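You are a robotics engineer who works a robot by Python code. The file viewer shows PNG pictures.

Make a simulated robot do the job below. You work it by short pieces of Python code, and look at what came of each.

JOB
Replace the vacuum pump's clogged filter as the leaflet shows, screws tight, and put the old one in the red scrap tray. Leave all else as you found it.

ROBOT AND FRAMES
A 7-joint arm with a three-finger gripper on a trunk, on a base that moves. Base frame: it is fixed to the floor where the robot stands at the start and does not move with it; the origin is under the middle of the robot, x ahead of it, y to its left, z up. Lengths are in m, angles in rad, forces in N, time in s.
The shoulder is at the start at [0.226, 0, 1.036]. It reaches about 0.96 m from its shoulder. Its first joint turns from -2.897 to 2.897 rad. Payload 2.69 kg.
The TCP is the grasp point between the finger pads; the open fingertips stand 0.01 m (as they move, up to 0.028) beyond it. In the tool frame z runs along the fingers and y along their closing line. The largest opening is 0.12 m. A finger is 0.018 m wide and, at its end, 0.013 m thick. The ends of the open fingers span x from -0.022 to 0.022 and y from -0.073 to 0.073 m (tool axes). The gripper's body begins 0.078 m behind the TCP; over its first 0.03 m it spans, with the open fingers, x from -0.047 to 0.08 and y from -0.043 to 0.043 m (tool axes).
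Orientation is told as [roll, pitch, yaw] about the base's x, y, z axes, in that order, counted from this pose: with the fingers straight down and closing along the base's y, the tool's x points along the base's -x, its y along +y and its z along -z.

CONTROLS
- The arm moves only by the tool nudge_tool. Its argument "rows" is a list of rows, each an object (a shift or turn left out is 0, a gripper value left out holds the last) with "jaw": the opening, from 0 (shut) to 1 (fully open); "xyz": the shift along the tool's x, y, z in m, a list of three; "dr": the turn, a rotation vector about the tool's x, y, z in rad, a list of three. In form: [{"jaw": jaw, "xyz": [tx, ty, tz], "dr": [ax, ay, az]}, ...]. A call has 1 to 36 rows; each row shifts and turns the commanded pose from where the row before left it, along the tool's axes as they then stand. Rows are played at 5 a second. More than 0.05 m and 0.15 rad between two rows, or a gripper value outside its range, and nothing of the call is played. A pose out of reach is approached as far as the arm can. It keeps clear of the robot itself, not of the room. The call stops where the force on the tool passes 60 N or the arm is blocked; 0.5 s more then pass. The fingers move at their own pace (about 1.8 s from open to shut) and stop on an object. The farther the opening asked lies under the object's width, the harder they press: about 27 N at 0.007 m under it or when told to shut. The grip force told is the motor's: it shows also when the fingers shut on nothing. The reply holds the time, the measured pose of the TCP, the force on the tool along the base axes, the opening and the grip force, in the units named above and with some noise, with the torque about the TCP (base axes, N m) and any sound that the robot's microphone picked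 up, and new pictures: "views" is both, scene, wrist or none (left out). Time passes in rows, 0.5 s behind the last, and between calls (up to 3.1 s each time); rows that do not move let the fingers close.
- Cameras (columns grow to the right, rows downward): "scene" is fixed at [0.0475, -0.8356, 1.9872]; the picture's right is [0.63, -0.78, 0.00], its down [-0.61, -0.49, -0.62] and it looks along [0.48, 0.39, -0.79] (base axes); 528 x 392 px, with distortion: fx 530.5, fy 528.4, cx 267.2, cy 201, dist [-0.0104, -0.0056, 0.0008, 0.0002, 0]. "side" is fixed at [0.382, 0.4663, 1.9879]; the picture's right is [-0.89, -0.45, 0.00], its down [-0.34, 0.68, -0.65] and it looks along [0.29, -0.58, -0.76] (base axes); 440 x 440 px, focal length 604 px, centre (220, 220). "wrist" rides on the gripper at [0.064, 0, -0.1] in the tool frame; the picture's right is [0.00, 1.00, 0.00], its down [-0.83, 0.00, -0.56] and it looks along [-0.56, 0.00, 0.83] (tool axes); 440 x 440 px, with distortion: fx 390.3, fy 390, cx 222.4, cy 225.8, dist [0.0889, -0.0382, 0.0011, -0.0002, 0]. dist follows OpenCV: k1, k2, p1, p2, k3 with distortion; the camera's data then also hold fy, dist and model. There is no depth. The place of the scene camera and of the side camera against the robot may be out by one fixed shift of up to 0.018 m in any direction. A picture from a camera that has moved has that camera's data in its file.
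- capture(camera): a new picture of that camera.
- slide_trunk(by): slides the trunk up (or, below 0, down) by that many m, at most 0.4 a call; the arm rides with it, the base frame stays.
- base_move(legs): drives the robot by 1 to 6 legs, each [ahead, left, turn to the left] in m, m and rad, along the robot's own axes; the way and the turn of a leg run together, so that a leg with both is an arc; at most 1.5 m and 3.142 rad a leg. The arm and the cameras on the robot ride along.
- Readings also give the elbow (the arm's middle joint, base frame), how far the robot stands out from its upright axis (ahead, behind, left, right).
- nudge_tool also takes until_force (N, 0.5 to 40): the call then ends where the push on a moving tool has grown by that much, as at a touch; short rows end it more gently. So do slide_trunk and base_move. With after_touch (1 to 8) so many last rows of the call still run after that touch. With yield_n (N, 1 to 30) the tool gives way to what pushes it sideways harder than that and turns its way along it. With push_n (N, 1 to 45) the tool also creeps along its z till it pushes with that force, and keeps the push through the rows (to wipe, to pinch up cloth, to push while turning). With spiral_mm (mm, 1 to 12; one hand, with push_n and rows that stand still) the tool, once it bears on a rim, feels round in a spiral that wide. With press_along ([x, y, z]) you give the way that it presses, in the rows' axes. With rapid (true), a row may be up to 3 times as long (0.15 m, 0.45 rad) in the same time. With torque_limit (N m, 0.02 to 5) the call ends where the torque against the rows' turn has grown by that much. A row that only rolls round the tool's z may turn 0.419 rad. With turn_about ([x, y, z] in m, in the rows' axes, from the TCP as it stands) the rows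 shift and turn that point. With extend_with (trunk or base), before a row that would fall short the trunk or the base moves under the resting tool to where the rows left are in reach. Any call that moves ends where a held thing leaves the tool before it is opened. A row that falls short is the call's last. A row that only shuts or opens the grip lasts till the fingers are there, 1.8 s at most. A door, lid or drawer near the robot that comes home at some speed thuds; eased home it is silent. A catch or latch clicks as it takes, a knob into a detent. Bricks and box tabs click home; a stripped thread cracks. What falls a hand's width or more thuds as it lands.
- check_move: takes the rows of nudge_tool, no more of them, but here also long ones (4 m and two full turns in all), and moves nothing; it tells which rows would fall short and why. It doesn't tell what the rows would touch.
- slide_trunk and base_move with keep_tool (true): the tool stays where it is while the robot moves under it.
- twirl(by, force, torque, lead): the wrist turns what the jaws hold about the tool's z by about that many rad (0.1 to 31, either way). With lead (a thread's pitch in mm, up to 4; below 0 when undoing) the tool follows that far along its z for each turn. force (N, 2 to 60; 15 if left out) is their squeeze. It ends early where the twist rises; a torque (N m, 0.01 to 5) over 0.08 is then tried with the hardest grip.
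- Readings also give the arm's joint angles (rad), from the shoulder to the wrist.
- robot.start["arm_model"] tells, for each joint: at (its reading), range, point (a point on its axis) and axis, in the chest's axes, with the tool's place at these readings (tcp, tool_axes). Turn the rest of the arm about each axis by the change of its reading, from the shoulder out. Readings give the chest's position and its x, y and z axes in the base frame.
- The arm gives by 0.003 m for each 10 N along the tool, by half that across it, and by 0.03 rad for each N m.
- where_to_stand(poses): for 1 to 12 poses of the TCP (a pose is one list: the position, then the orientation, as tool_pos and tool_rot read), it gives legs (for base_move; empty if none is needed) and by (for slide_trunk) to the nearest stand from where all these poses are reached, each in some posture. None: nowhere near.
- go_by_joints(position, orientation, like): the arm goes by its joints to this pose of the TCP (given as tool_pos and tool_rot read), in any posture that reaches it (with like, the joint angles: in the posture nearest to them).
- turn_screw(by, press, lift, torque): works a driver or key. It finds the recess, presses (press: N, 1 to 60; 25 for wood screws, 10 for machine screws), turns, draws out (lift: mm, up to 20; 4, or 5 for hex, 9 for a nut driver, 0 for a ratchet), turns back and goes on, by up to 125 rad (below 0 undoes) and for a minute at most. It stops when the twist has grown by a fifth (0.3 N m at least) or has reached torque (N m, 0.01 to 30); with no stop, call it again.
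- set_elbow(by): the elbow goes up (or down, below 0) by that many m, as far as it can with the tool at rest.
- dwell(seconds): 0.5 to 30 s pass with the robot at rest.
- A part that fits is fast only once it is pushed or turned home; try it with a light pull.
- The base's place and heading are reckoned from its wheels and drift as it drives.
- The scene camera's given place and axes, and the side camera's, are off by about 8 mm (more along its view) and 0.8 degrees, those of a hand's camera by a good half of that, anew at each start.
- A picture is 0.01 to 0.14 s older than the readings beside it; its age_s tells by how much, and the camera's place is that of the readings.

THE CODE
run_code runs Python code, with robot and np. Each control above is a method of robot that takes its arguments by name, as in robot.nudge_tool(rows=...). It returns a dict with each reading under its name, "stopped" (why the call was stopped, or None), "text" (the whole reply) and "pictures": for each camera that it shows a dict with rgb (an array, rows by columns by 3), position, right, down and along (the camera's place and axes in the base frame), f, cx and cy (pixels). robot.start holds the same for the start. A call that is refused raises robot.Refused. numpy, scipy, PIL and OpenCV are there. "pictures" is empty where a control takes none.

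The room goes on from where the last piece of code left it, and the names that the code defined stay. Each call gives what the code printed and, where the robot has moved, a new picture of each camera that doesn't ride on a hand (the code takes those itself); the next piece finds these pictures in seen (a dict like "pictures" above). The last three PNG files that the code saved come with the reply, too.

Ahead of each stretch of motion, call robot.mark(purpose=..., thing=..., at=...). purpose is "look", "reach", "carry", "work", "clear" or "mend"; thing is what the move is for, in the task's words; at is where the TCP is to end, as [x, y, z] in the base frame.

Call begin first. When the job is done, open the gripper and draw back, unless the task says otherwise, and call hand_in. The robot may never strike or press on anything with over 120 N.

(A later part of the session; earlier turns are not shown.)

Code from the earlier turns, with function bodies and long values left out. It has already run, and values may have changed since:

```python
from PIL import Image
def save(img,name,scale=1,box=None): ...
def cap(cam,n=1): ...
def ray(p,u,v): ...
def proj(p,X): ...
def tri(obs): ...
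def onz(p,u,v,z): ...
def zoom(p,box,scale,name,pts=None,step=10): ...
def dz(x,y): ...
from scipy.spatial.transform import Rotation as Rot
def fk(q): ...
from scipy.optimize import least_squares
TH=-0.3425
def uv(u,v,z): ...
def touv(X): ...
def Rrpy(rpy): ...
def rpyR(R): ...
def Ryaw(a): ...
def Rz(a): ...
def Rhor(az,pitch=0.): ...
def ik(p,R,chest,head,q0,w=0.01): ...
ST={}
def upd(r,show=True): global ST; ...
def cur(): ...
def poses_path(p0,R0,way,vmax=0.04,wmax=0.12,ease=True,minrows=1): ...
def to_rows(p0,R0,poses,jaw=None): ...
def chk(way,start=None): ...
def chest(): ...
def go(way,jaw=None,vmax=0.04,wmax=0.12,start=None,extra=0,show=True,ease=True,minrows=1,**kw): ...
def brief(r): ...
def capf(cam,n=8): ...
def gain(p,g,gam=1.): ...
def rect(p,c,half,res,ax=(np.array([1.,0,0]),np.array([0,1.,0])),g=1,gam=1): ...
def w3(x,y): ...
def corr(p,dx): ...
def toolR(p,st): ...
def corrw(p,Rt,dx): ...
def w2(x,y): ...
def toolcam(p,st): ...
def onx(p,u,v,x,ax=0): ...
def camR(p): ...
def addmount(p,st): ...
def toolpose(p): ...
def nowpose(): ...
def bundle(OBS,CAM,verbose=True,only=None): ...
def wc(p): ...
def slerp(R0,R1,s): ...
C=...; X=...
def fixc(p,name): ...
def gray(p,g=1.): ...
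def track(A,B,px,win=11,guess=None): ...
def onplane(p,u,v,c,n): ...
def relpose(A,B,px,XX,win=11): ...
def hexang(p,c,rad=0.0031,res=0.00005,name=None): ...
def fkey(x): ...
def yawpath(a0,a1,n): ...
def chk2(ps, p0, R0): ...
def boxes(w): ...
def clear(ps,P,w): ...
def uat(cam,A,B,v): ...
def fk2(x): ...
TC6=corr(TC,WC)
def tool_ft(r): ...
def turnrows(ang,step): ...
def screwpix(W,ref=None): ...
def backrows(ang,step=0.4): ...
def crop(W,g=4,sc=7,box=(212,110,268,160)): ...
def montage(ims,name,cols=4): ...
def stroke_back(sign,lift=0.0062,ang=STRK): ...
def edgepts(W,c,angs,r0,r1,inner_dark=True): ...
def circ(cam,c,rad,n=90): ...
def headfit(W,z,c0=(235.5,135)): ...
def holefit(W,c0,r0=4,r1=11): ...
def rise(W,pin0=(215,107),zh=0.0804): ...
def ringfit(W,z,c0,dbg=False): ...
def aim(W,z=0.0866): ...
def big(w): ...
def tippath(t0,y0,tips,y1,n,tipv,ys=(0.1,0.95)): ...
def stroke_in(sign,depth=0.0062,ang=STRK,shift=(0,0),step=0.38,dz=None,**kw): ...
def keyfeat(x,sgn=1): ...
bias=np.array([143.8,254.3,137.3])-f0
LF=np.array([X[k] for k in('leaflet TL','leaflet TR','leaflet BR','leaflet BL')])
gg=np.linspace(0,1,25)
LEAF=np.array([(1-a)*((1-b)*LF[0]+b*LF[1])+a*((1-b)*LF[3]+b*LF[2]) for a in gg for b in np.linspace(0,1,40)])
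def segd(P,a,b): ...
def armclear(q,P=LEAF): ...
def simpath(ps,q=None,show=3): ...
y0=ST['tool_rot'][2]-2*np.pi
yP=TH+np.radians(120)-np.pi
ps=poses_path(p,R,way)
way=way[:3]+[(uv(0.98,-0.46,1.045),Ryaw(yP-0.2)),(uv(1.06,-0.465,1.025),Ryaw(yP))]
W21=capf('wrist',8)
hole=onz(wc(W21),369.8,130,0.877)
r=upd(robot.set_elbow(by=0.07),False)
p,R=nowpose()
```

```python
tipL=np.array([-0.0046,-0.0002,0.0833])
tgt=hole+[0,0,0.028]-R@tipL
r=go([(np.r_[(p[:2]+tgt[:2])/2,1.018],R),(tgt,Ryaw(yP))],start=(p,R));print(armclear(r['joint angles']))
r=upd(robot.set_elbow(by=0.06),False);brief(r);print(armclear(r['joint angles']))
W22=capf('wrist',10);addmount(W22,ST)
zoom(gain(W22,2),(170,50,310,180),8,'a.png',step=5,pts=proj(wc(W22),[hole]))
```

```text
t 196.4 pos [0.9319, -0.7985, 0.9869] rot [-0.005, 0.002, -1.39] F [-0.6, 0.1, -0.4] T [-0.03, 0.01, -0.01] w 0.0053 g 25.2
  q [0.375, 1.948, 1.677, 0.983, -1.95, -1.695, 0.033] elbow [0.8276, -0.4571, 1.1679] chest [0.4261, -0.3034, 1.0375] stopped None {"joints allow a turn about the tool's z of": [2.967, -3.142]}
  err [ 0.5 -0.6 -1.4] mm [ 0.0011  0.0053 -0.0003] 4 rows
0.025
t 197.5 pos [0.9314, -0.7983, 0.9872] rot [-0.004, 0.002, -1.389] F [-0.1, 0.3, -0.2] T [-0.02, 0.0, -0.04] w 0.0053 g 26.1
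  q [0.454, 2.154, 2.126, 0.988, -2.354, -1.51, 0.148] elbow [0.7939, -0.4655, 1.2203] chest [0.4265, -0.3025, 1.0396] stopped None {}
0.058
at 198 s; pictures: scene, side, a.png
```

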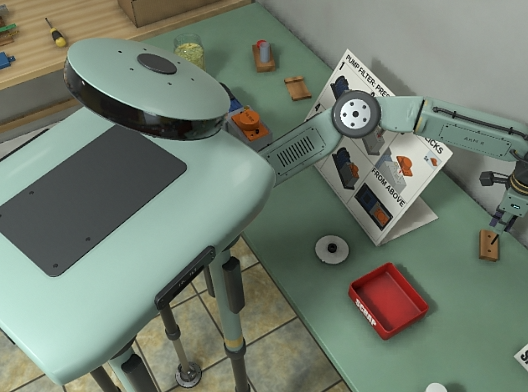

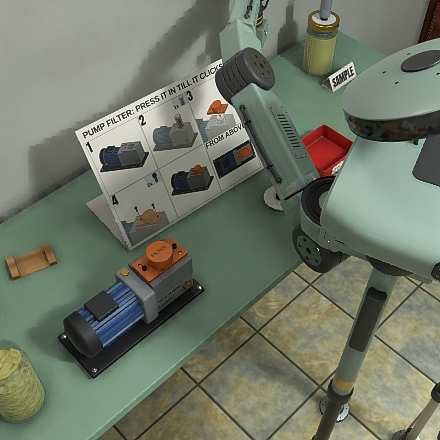

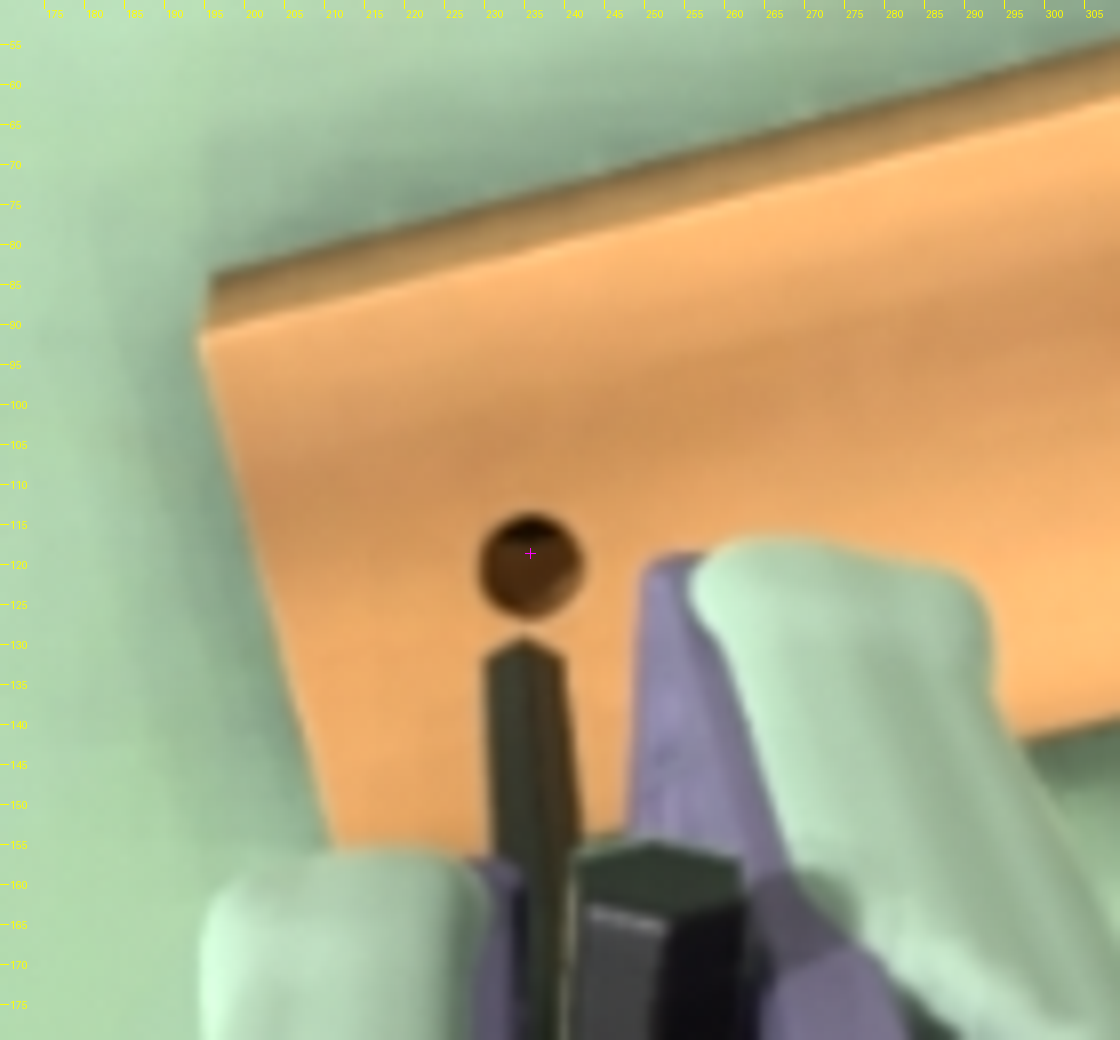

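```python
h2,e=tri([(wc(W21),369.8,130),(wc(W22),235.9,120.2)]);print(h2,e)
cn,e=tri([(wc(W21),335.5,104.7),(wc(W22),194.5,91.3)]);print(cn,e)
s=least_squares(lambda x:keyfeat(x)+bias-np.array([159,263,134.4]),[-0.0065,0.084,0],x_scale=[1e-3,1e-3,1e-2]);print(s.x)
hz=(h2[2]+cn[2]+0.877)/3
hole=onz(wc(W22),235.9,120.2,hz);p,R=toolpose(W22)
tipL=onx(TC6,235,134.4,s.x[1],2);print(hole,tipL,R.T@(hole-p)-tipL)
Rk=Ryaw(yP)@Rot.from_rotvec([0,-s.x[2],0]).as_matrix()
tgt=hole+[0,0,0.004]-Rk@tipL
r=go([(tgt,Rk)],start=(p,R),vmax=0.012,extra=1);print(armclear(r['joint angles']))
W23=capf('wrist',10);addmount(W23,ST)
zoom(gain(W23,2),(210,105,270,165),14,'a.png',step=5,pts=proj(TC6,[tipL,tipL+Rk.T@[0,0,-0.004]]))
```

```text
[ 0.9324 -0.803   0.8767] [0.00040156267596683497, 0.0004015626759668375]
[ 0.9081 -0.7942  0.8685] [0.0009077038954584632, 0.0009077038954583633]
[-0.0048  0.0834  0.0498]
[ 0.9327 -0.8042  0.8741] [-0.0048 -0.0002  0.0834] [-0.0033  0.0015  0.03  ]
t 198.6 pos [0.9331, -0.7971, 0.9623] rot [-0.001, -0.052, -1.39] F [0.0, 0.6, -0.5] T [0.01, 0.01, 0.01] w 0.0053 g 25.5
  q [0.365, 2.107, 2.009, 1.101, -2.248, -1.426, 0.082] elbow [0.8114, -0.442, 1.2071] chest [0.4267, -0.3024, 1.0396] stopped None {"joints allow a turn about the tool's z of": [2.967, -2.967]}
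  err [ 1.8 -1.7  1.2] mm [-0.0024  0.0006 -0.0004] 5 rows
0.034
at 199 s; pictures: scene, side, a.png
```

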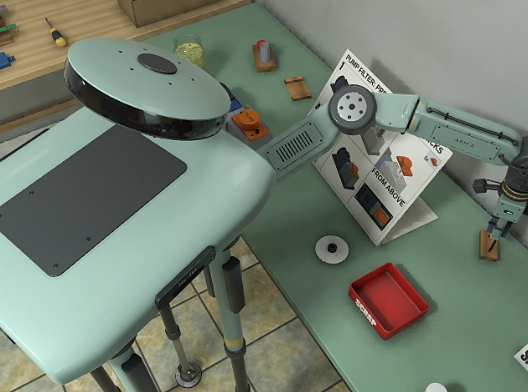

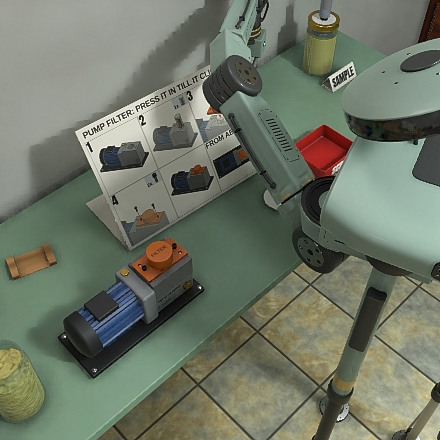

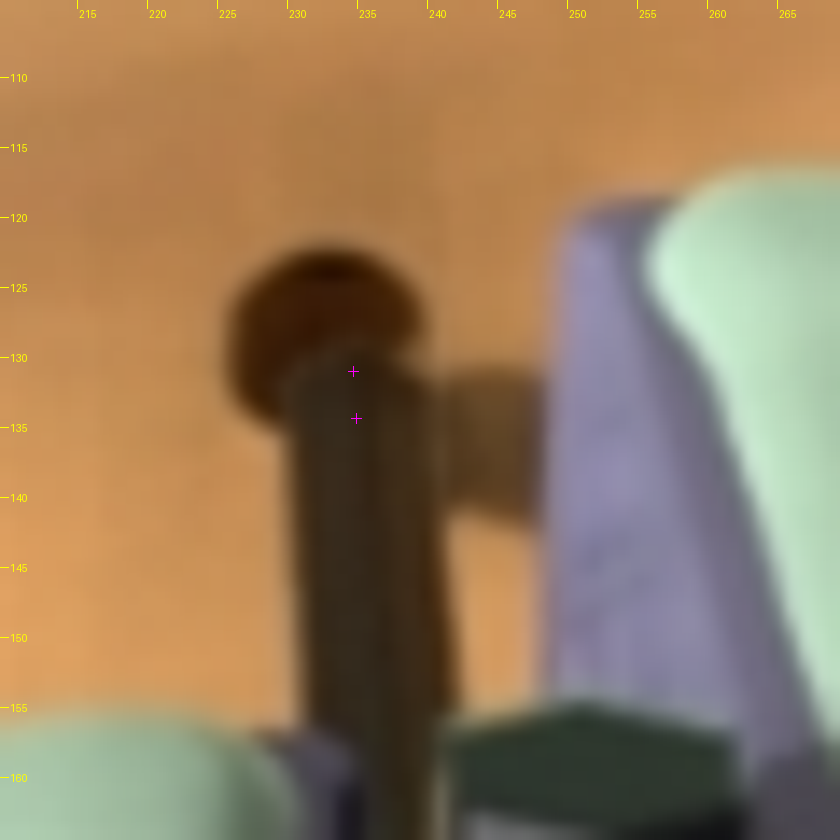

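```python
dn=Rk.T@np.array([0,0,-1.]);z0=ST['tool_pos'][2]
rows=[{'xyz':[0.0011,-0.00095,0]},{}]+[{'xyz':[float(x) for x in dn*0.0013]}]*18
r=upd(robot.nudge_tool(rows=rows,until_force=3.0),False);brief(r);print(tool_ft(r),z0-r['tool_pos'][2],armclear(r['joint angles']))
W24=capf('wrist',10)
zoom(gain(W24,2),(170,80,310,200),7,'a.png',step=10,pts=proj(TC6,[tipL]))
```

```text
t 200.6 pos [0.9314, -0.7972, 0.9575] rot [-0.002, -0.053, -1.392] F [-0.7, 0.2, -0.1] T [-0.01, -0.01, -0.01] w 0.0053 g 25.7
  q [0.325, 2.026, 1.857, 1.121, -2.105, -1.485, 0.026] elbow [0.8234, -0.4373, 1.1866] chest [0.4268, -0.3025, 1.0393] stopped stopped in row 8: the force on the tool changed by as much as was asked; the commanded pose now lies on the row's line, as far along as the tool got {"joints allow a turn about the tool's z of": [2.967, -2.967], 'stopped in row 8': "the force on the tool changed by as much as was asked; the commanded pose now lies on the row's line, as far along as the tool got"}
(array([ 0.3261, -0.6531,  0.0841]), array([-0.062 , -0.0392,  0.0072])) 0.0048000000000000265 0.019
at 201 s; pictures: scene, side, a.png
```

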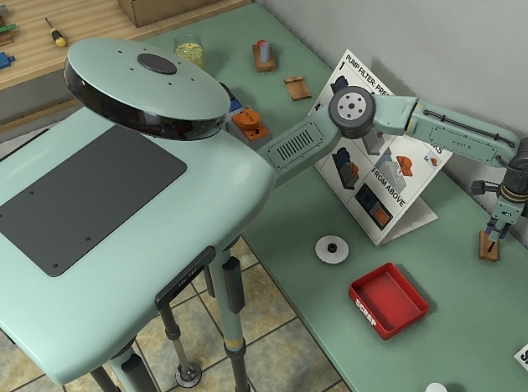

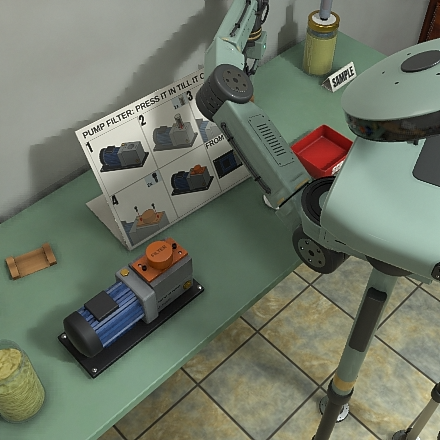

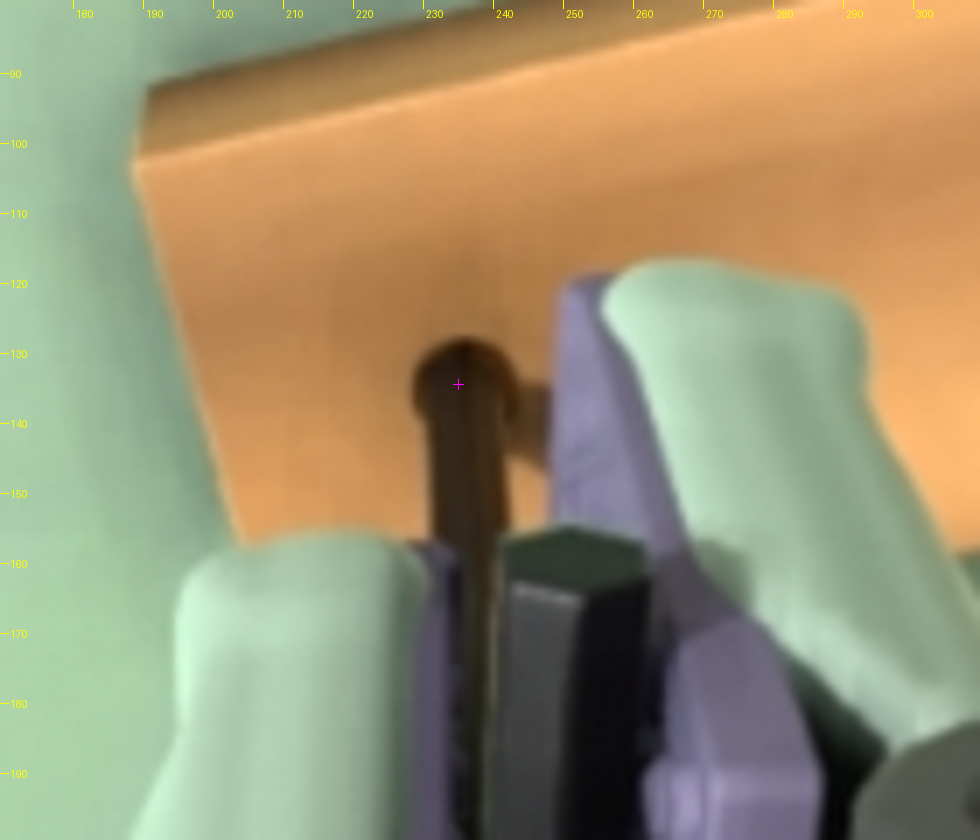

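```python
W24=capf('wrist',24)
zoom(gain(W24,6,0.9),(220,120,252,152),28,'a.png',step=2,pts=proj(TC6,[tipL]))
S6=capf('scene',6);D6=capf('side',6)
zoom(gain(S6,1.3),(330,70,528,270),5,'b.png',pts=proj(C['S'],LF))
```

```text
at 201 s; pictures: a.png, b.png
```

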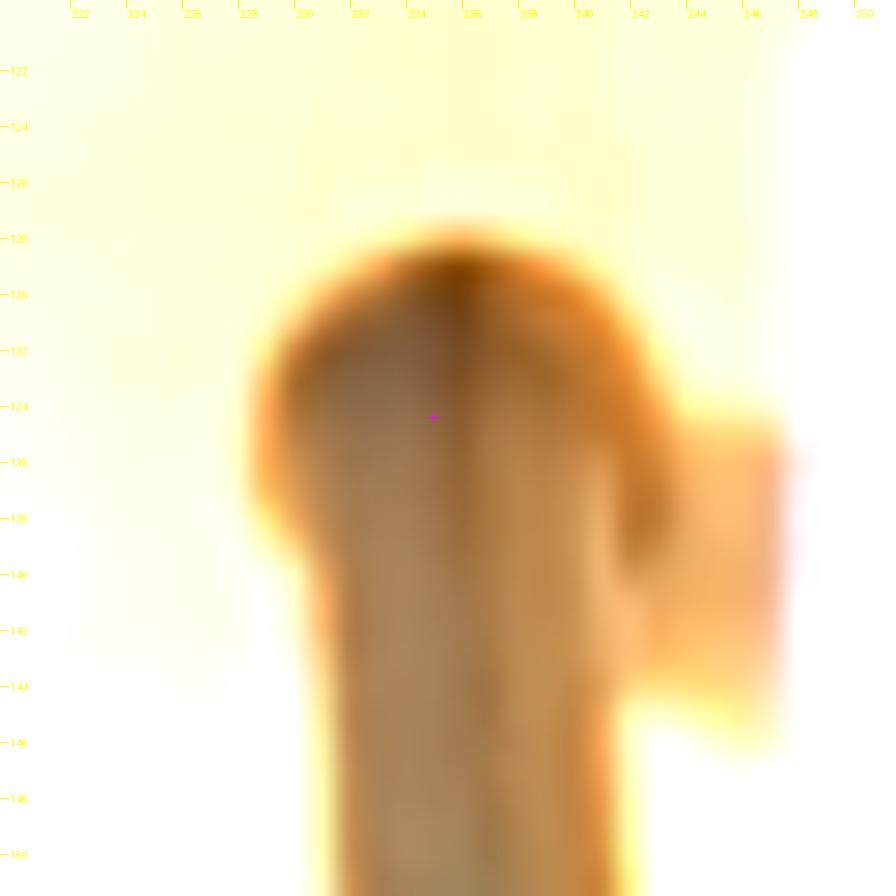

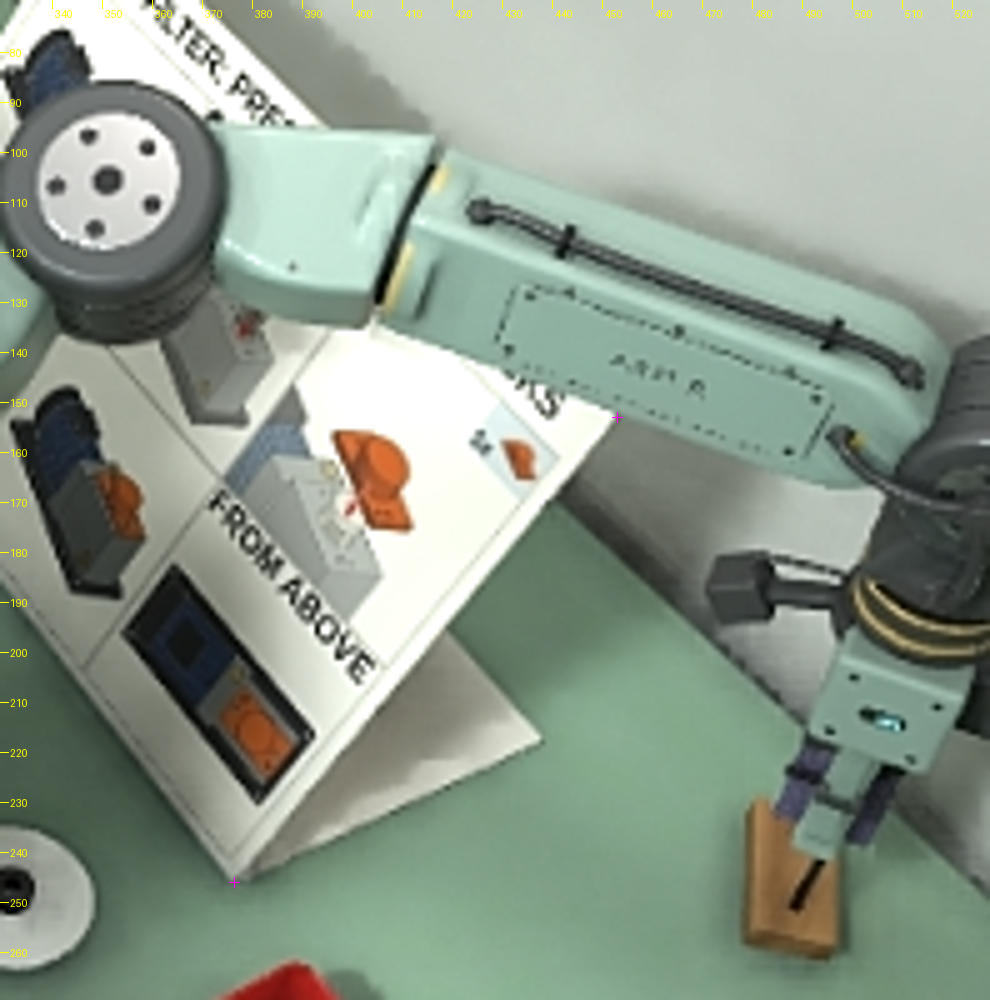

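```python
r=upd(robot.set_elbow(by=0.06),False);brief(r);print(armclear(r['joint angles']))
W25=capf('wrist',24)
zoom(gain(W25,6,0.9),(220,120,252,152),28,'a.png',step=2,pts=proj(TC6,[tipL]))
```

```text
t 201.4 pos [0.9312, -0.7969, 0.9591] rot [-0.001, -0.053, -1.392] F [-0.7, -0.5, -1.2] T [-0.02, -0.02, 0.0] w 0.0053 g 25.8
  q [0.377, 2.14, 2.075, 1.119, -2.307, -1.389, 0.099] elbow [0.8027, -0.4441, 1.2179] chest [0.4266, -0.3025, 1.0395] stopped None {'out of reach, approached as far as the arm can': 'row 1'}
0.036
at 201 s; pictures: scene, side, a.png
```

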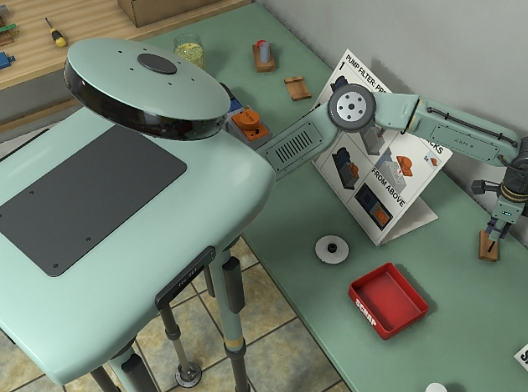

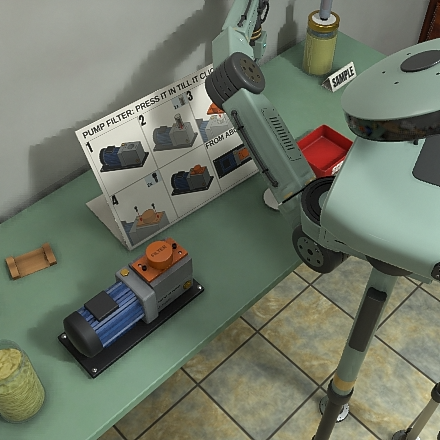

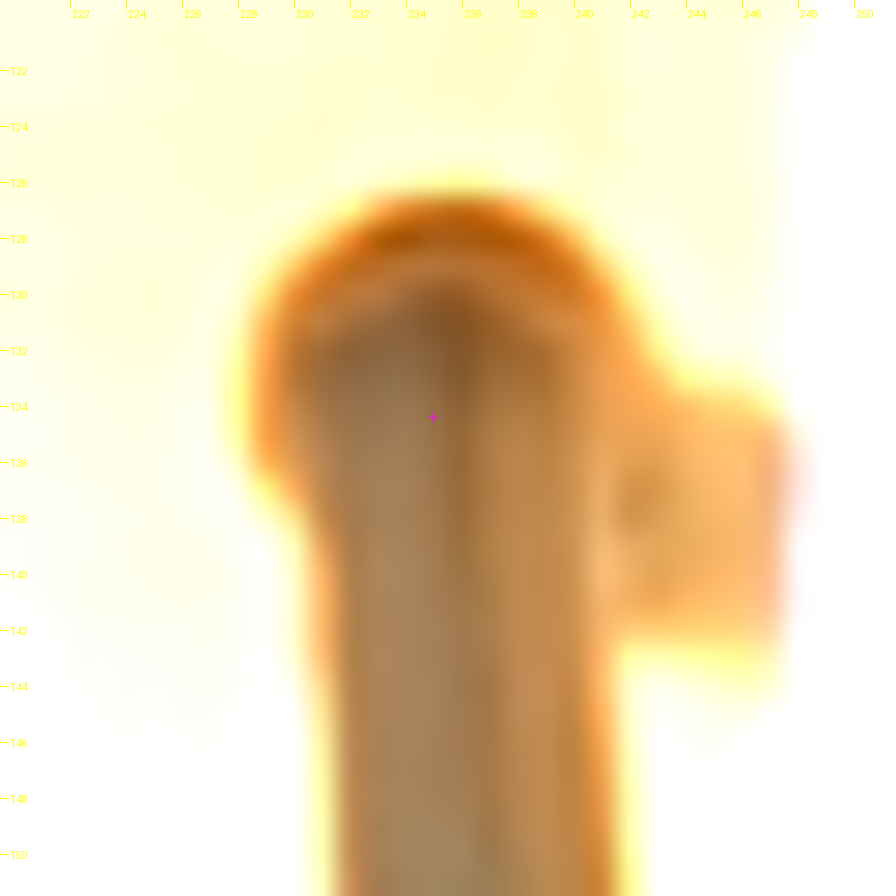

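```python
z0=ST['tool_pos'][2]
rows=[{'xyz':[float(x) for x in dn*s_]} for s_ in (0.002,0.003,0.003,0.003,0.002,0.002,0.0015)]
r=upd(robot.nudge_tool(rows=rows,until_force=4.0),False);brief(r);print(tool_ft(r),z0-r['tool_pos'][2],armclear(r['joint angles']))
W26=capf('wrist',10)
zoom(gain(W26,2),(170,80,310,200),7,'a.png',step=10,pts=proj(TC6,[tipL]))
```

```text
t 203.2 pos [0.9319, -0.7978, 0.9428] rot [-0.002, -0.053, -1.392] F [1.1, -0.9, 0.2] T [0.0, 0.0, 0.03] w 0.0053 g 25.7
  q [0.321, 2.012, 1.869, 1.14, -2.098, -1.457, 0.017] elbow [0.8292, -0.4377, 1.183] chest [0.4267, -0.3024, 1.0395] stopped None {"joints allow a turn about the tool's z of": [2.967, -2.967]}
(array([-1.0904,  0.9221, -0.1443]), array([ 0.0753,  0.0916, -0.0253])) 0.01629999999999998 0.009
at 203 s; pictures: scene, side, a.png
```

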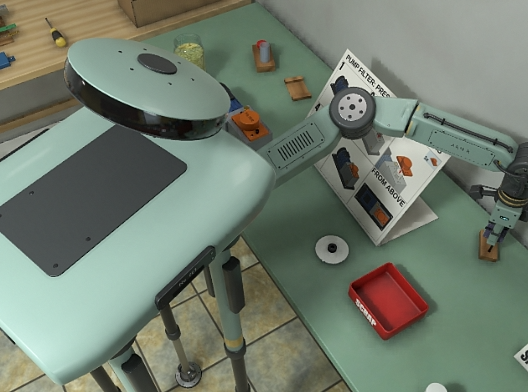

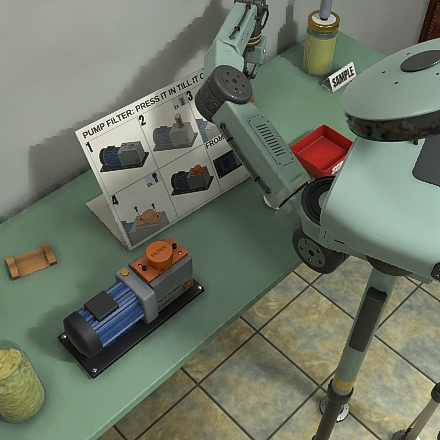

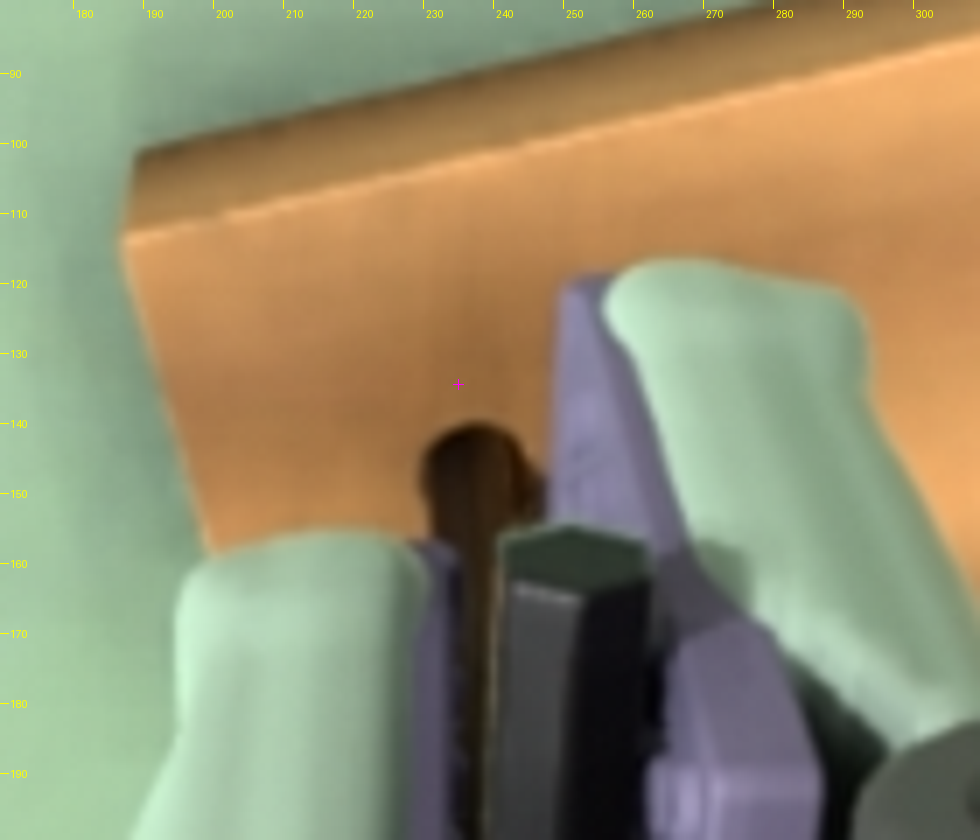

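```python
PARK=dict(pose=nowpose(),tipL=tipL.copy())
robot.mark(purpose='clear',thing='hex key',at=[0.93,-0.80,1.01])
p,R=nowpose()
yC=TH-np.pi/2
dome=np.array([0.8235,-0.1425,1.0065])
r=upd(robot.nudge_tool(rows=[{'jaw':0.27}]),False);print(r['gripper_width'],armclear(r['joint angles']))
W27=capf('wrist',6)
zoom(gain(W27,2),(150,80,340,320),4,'a.png',step=10)
way=[(p+[0,0,0.06],R),(uv(1.02,-0.47,1.05),Ryaw(-1.45)),(uv(0.89,-0.33,1.075),Ryaw(-1.6)),(uv(0.865,-0.08,1.075),Ryaw(-1.8)),(dome+[0,0,0.05],Ryaw(yC))]
ps=poses_path(p,R,way);print(len(ps),clear(ps,LEAF,0.08),clear(ps,np.array([[0.932,-0.803+0.035*a,0.955] for a in np.linspace(0,1,8)]),0.03)[:8]);print(robot.check_move(rows=to_rows(p,R,ps))['text'])
print(np.round([touv(a) for a,b in ps[:6]],3))
```

```text
0.0318 0.009
24 [ 39  39  39  54  80 108 110  95  82  80  83  84  91  96  99 103 107 115 122 129 135 142 150 153] [ 11  19  40  61  92 126 152 173]
every row is in reach
[[ 1.145 -0.437  0.962]
 [ 1.145 -0.437  1.   ]
 [ 1.119 -0.445  1.024]
 [ 1.084 -0.455  1.034]
 [ 1.048 -0.464  1.043]
 [ 1.012 -0.469  1.053]]
at 204 s; pictures: scene, side, a.png
```

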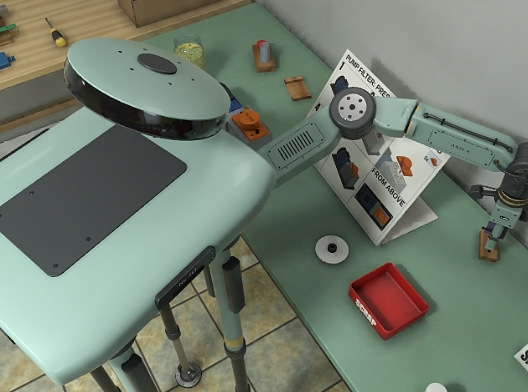

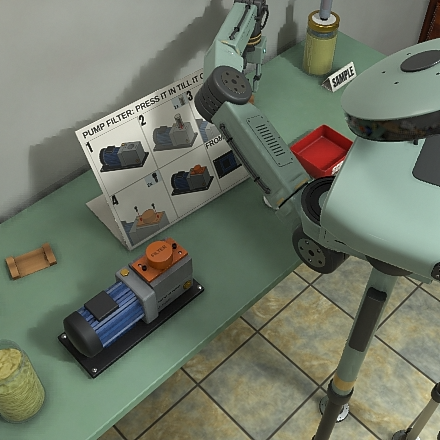

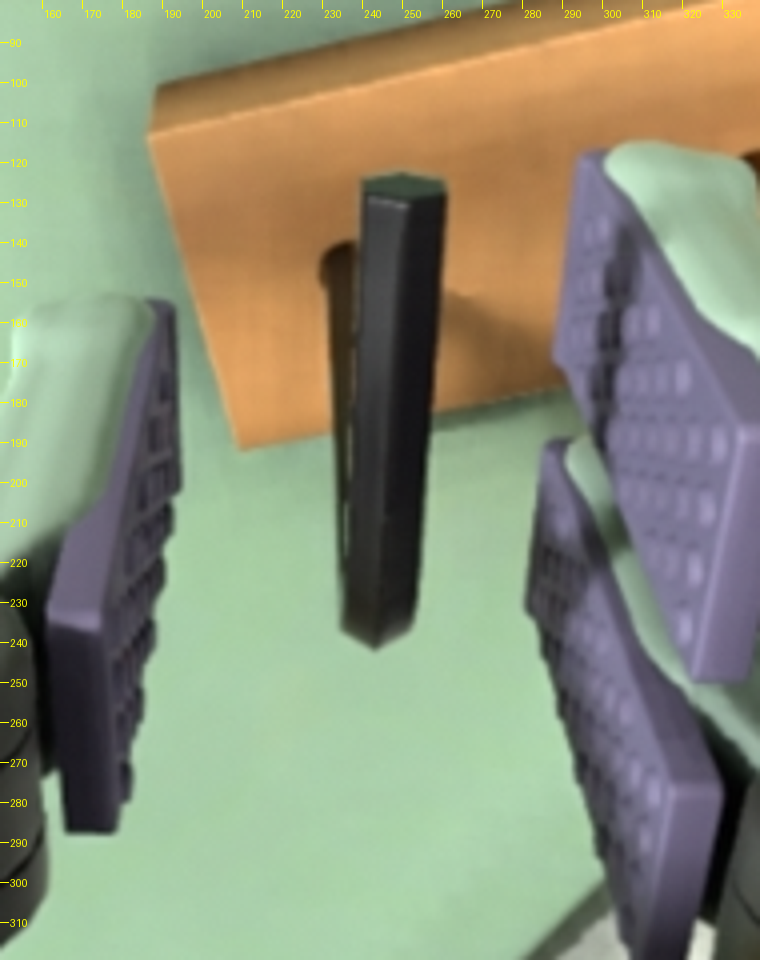

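```python
robot.mark(purpose='reach',thing='filter cover',at=[0.8235,-0.1425,1.008])
way[0]=(p+[0,0,0.075],R)
r=go(way,start=(p,R),vmax=0.036,jaw=lambda s:0.27 if s<0.2 else 0.68)
W28=capf('wrist',12);addmount(W28,ST)
zoom(gain(W28,1.5),(0,0,440,440),3,'a.png',step=50,pts=proj(wc(W28),[dome,X['screw L'],X['screw R'],X['pin L']]))
```

```text
t 209.6 pos [0.8207, -0.1422, 1.0544] rot [0.007, 0.002, -1.908] F [-0.6, -0.5, 0.0] T [-0.02, 0.01, 0.0] w 0.0819 g 0.0
  q [-1.648, 1.885, 0.991, 2.101, -2.154, -1.861, 1.272] elbow [0.5283, 0.0348, 1.168] chest [0.4258, -0.3036, 1.0374] stopped None {"joints allow a turn about the tool's z of": [1.745, -0.175]}
  err [-2.8  0.3 -2.1] mm [-0.0004 -0.0073  0.0053] 26 rows
at 210 s; pictures: scene, side, a.png
```

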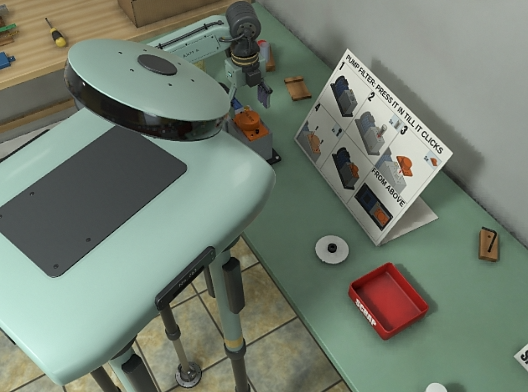

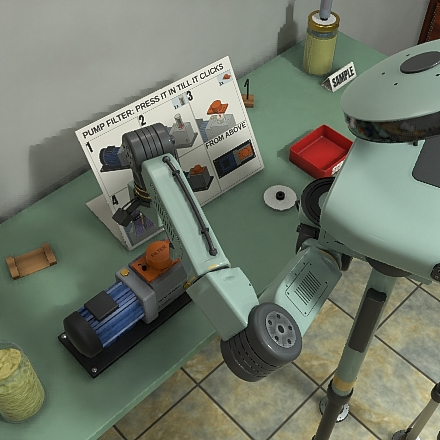

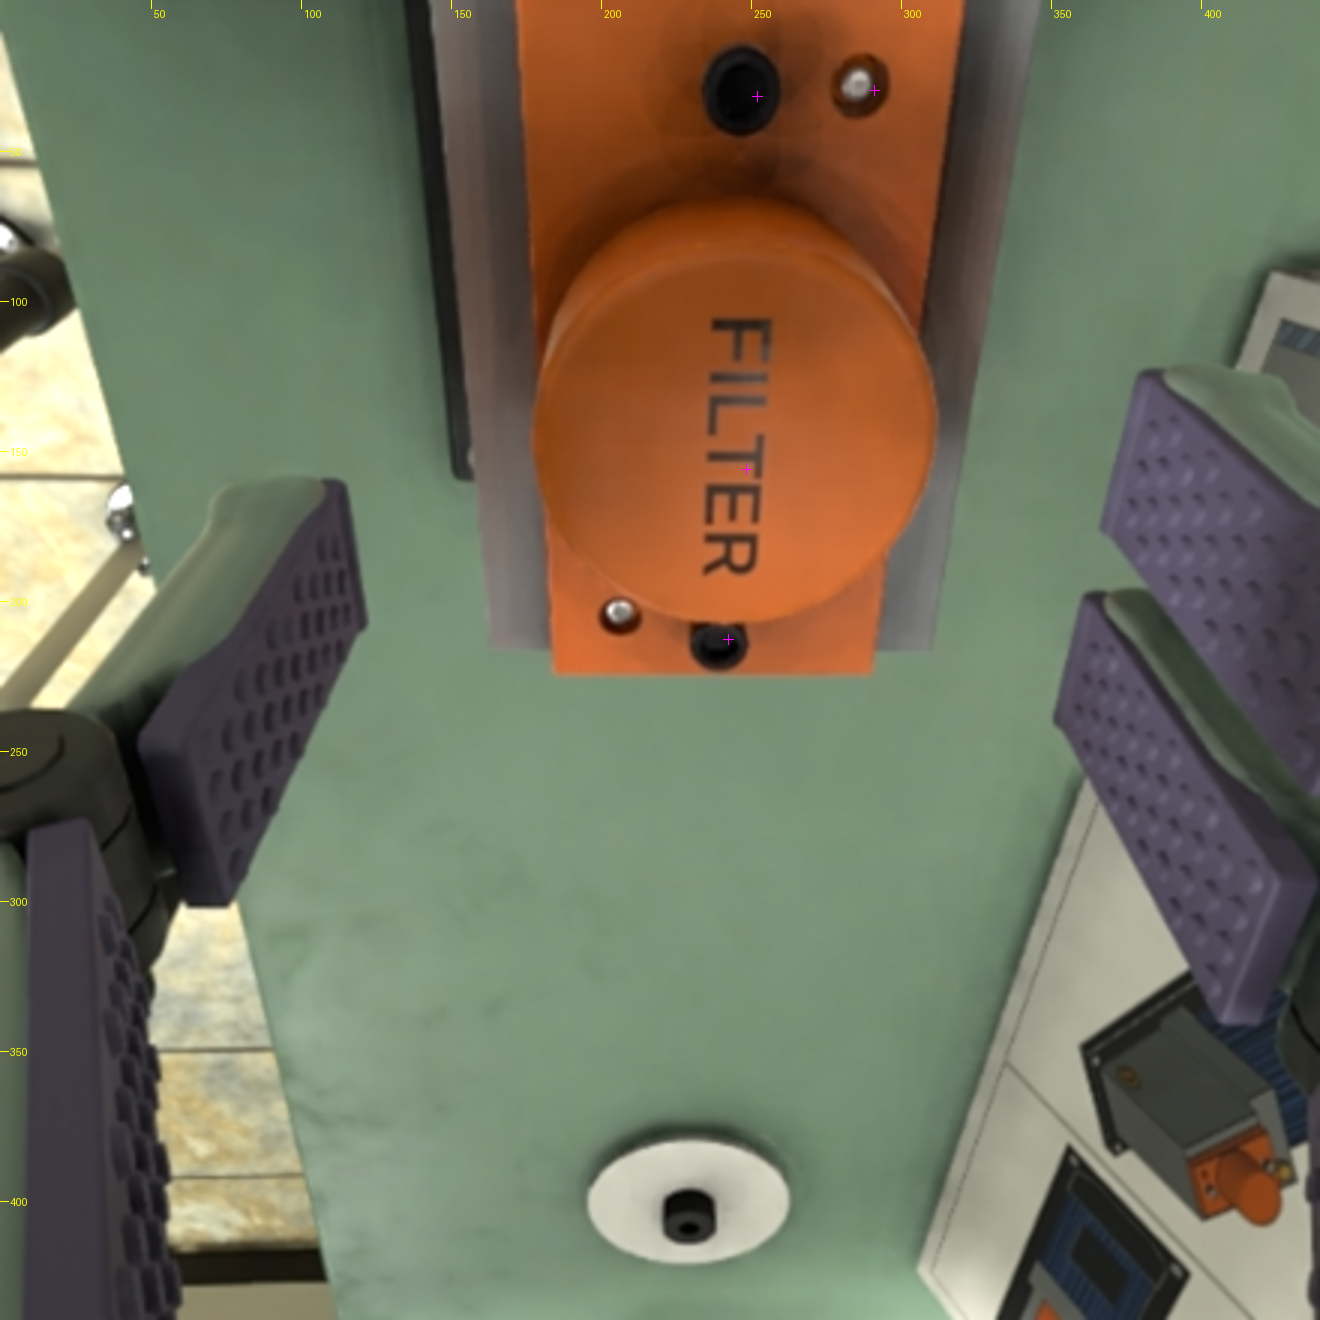

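```python
Wc=wc(W28);zp=0.9783
pL_=onz(Wc,*holefit(W28,w3(860,86),5,13),zp);pR_=onz(Wc,*w3(620,614),zp);cc=(pL_+pR_)/2;print(pL_,pR_,cc,np.linalg.norm(pL_-pR_))
ea=onz(Wc,*w3(517,5),zp)-onz(Wc,*w3(553,673),zp);eb=onz(Wc,*w3(964,5),zp)-onz(Wc,*w3(875,674),zp);az_=(np.arctan2(ea[1],ea[0])+np.arctan2(eb[1],eb[0]))/2;print(az_,np.degrees(az_))
print('width',np.linalg.norm(onz(Wc,*w3(553,673),zp)-onz(Wc,*w3(875,674),zp)),'dome',[onz(Wc,*w3(*a),1.005) for a in((535,430),(937,420),(735,622),(738,255))])
yC=az_-np.pi;RC=Ryaw(yC)
p,R=toolpose(W28)
gC=np.r_[cc[:2],zp+0.006+0.027]
r=go([(gC+[0,0,0.02],RC),(gC,RC)],start=(p,R),vmax=0.018,jaw=0.6,extra=1)
W29=capf('wrist',12);addmount(W29,ST)
zoom(gain(W29,1.5),(0,0,440,440),3,'a.png',step=50,pts=proj(TC6,[[0,0,0.033],[0,0,0.005],[0,.0265,0.005],[0,-.0265,0.005],[0.0265,0,0.005],[-0.0265,0,0.005]]))
```

```text
[ 0.8507 -0.1085  0.9783] [ 0.7941 -0.1734  0.9783] [ 0.8224 -0.141   0.9783] 0.086160780010252
1.2390967554093701 70.99501449331096
width 0.056688358428644725 dome [array([ 0.7989, -0.1292,  1.005 ]), array([ 0.8487, -0.1447,  1.005 ]), array([ 0.8153, -0.1655,  1.005 ]), array([ 0.8301, -0.1167,  1.005 ])]
t 210.6 pos [0.8227, -0.1426, 1.013] rot [-0.004, 0.001, -1.908] F [1.0, -0.2, 0.1] T [0.02, -0.04, 0.0] w 0.0719 g 0.1
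  q [-1.649, 1.841, 1.077, 2.173, -2.086, -1.803, 1.257] elbow [0.5272, 0.0418, 1.1491] chest [0.4269, -0.3026, 1.0378] stopped None {"joints allow a turn about the tool's z of": [1.745, -0.524]}
  err [ 0.3 -1.6  1.7] mm [ 0.0023  0.0035 -0.0055] 5 rows
at 211 s; pictures: scene, side, a.png
```

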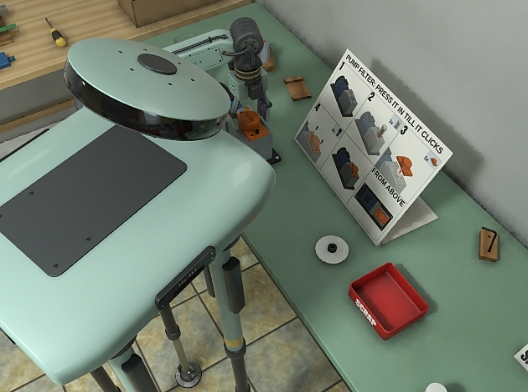

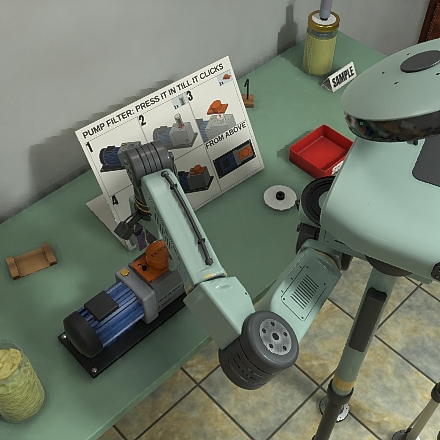

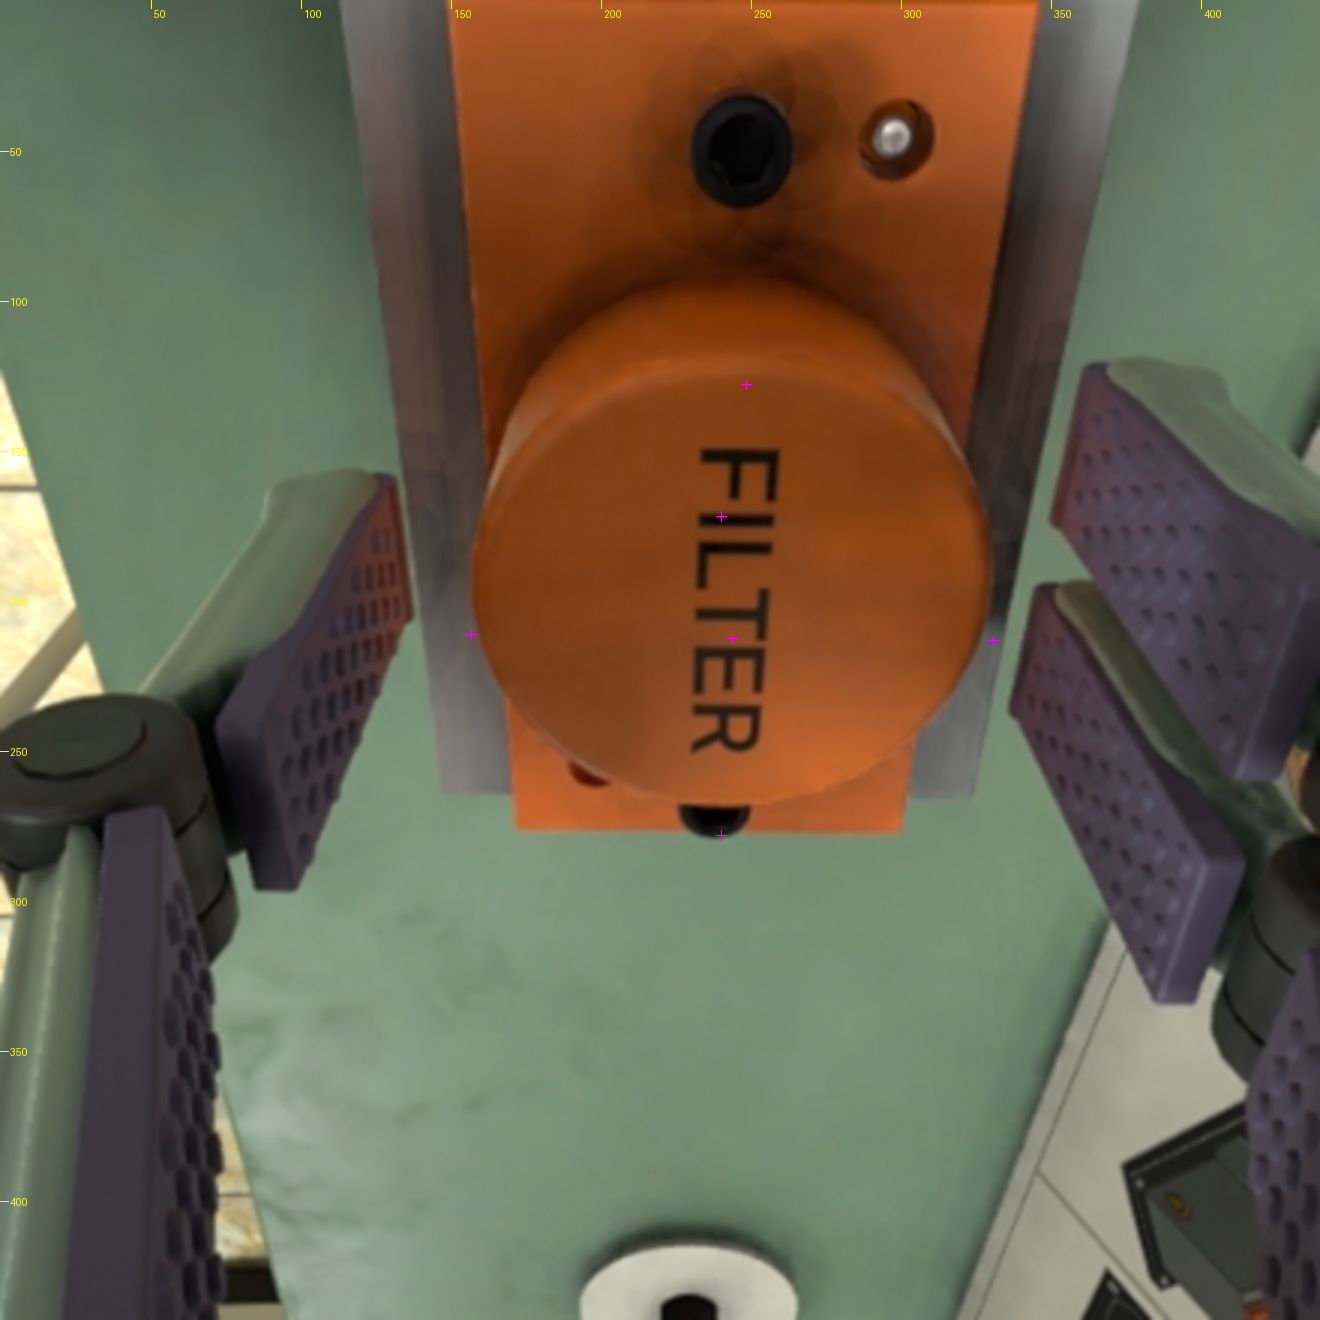

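```python
E=[w3(*a) for a in((472,595),(991,580),(735,805),(560,757),(905,750),(500,690),(965,675))]
def fd(x):
    L=np.array([onx(TC6,*e,x[2],2)[:2] for e in E]);return np.r_[(np.linalg.norm(L-x[:2],axis=1)-0.0262)*1e3]
s=least_squares(fd,[0,0,0.007],x_scale=1e-3);print(s.x,s.fun)
pin=holefit(W29,w3(897,139),6,17)
for z_ in (0.033,0.035,0.037): print(z_,onx(TC6,*pin,z_,2),onx(TC6,*w3(516,829),z_,2),onx(TC6,*w3(901,832),z_,2))
```

```text
[ 0.0023 -0.0001  0.0066] [ 0.0187 -0.1468 -0.378   0.1172  0.4396 -0.0006 -0.0645]
0.033 [0.0417 0.0159 0.033 ] [-0.0504 -0.0277  0.033 ] [-0.0501  0.0282  0.033 ]
0.035 [0.0413 0.0162 0.035 ] [-0.0521 -0.028   0.035 ] [-0.0519  0.0287  0.035 ]
0.037 [0.041  0.0166 0.037 ] [-0.0538 -0.0283  0.037 ] [-0.0536  0.0293  0.037 ]
at 211 s; pictures: none, as the robot has not moved
```

```python
r=upd(robot.nudge_tool(rows=[{'xyz':[0.0015,0,0],'jaw':0.5},{'jaw':0.33},{}]),False);brief(r)
W30=capf('wrist',12);addmount(W30,ST)
COV=dict(pose=nowpose(),read=cur(),W=W30)
robot.mark(purpose='carry',thing='filter cover',at=[float(x) for x in uv(0.968,0.28,0.902)])
rows=[{'xyz':[0,0,-0.002]}]*3+[{'xyz':[0,0,-0.003]}]*2+[{'xyz':[0,0,-0.005]}]*3
r=upd(robot.nudge_tool(rows=rows,until_force=8.0),False);brief(r)
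W31=capf('wrist',12);addmount(W31,ST)
Image.fromarray(np.hstack([np.array(zoom(gain(w,1.8),(100,0,400,300),3,None,step=20)) for w in (W30,W31)])).save('a.png')
S7=capf('scene',8);D7=capf('side',8)
Image.fromarray(np.hstack([np.array(zoom(gain(S7,1.5),(215,85,285,155),10,None)),np.array(zoom(gain(D7,1.5),(120,225,190,295),10,None))])).save('b.png')
```

```text
t 211.7 pos [0.8227, -0.1416, 1.0122] rot [-0.004, 0.001, -1.908] F [0.6, -0.6, -0.6] T [0.0, 0.03, 0.02] w 0.0526 g 26.2
  q [-1.651, 1.838, 1.079, 2.173, -2.082, -1.803, 1.26] elbow [0.5288, 0.0416, 1.1509] chest [0.4269, -0.3026, 1.0377] stopped None {'mean force': [0.07, -0.03, -0.2], "joints allow a turn about the tool's z of": [1.745, -0.524]}
t 213.7 pos [0.8225, -0.142, 1.0393] rot [-0.004, 0.001, -1.906] F [-0.2, 0.3, -0.3] T [0.02, 0.06, 0.01] w 0.0526 g 27.2
  q [-1.646, 1.878, 1.031, 2.121, -2.133, -1.838, 1.272] elbow [0.5276, 0.0352, 1.1659] chest [0.4268, -0.3027, 1.0374] stopped None {"joints allow a turn about the tool's z of": [1.745, -0.349]}
at 214 s; pictures: scene, side, a.png, b.png
```

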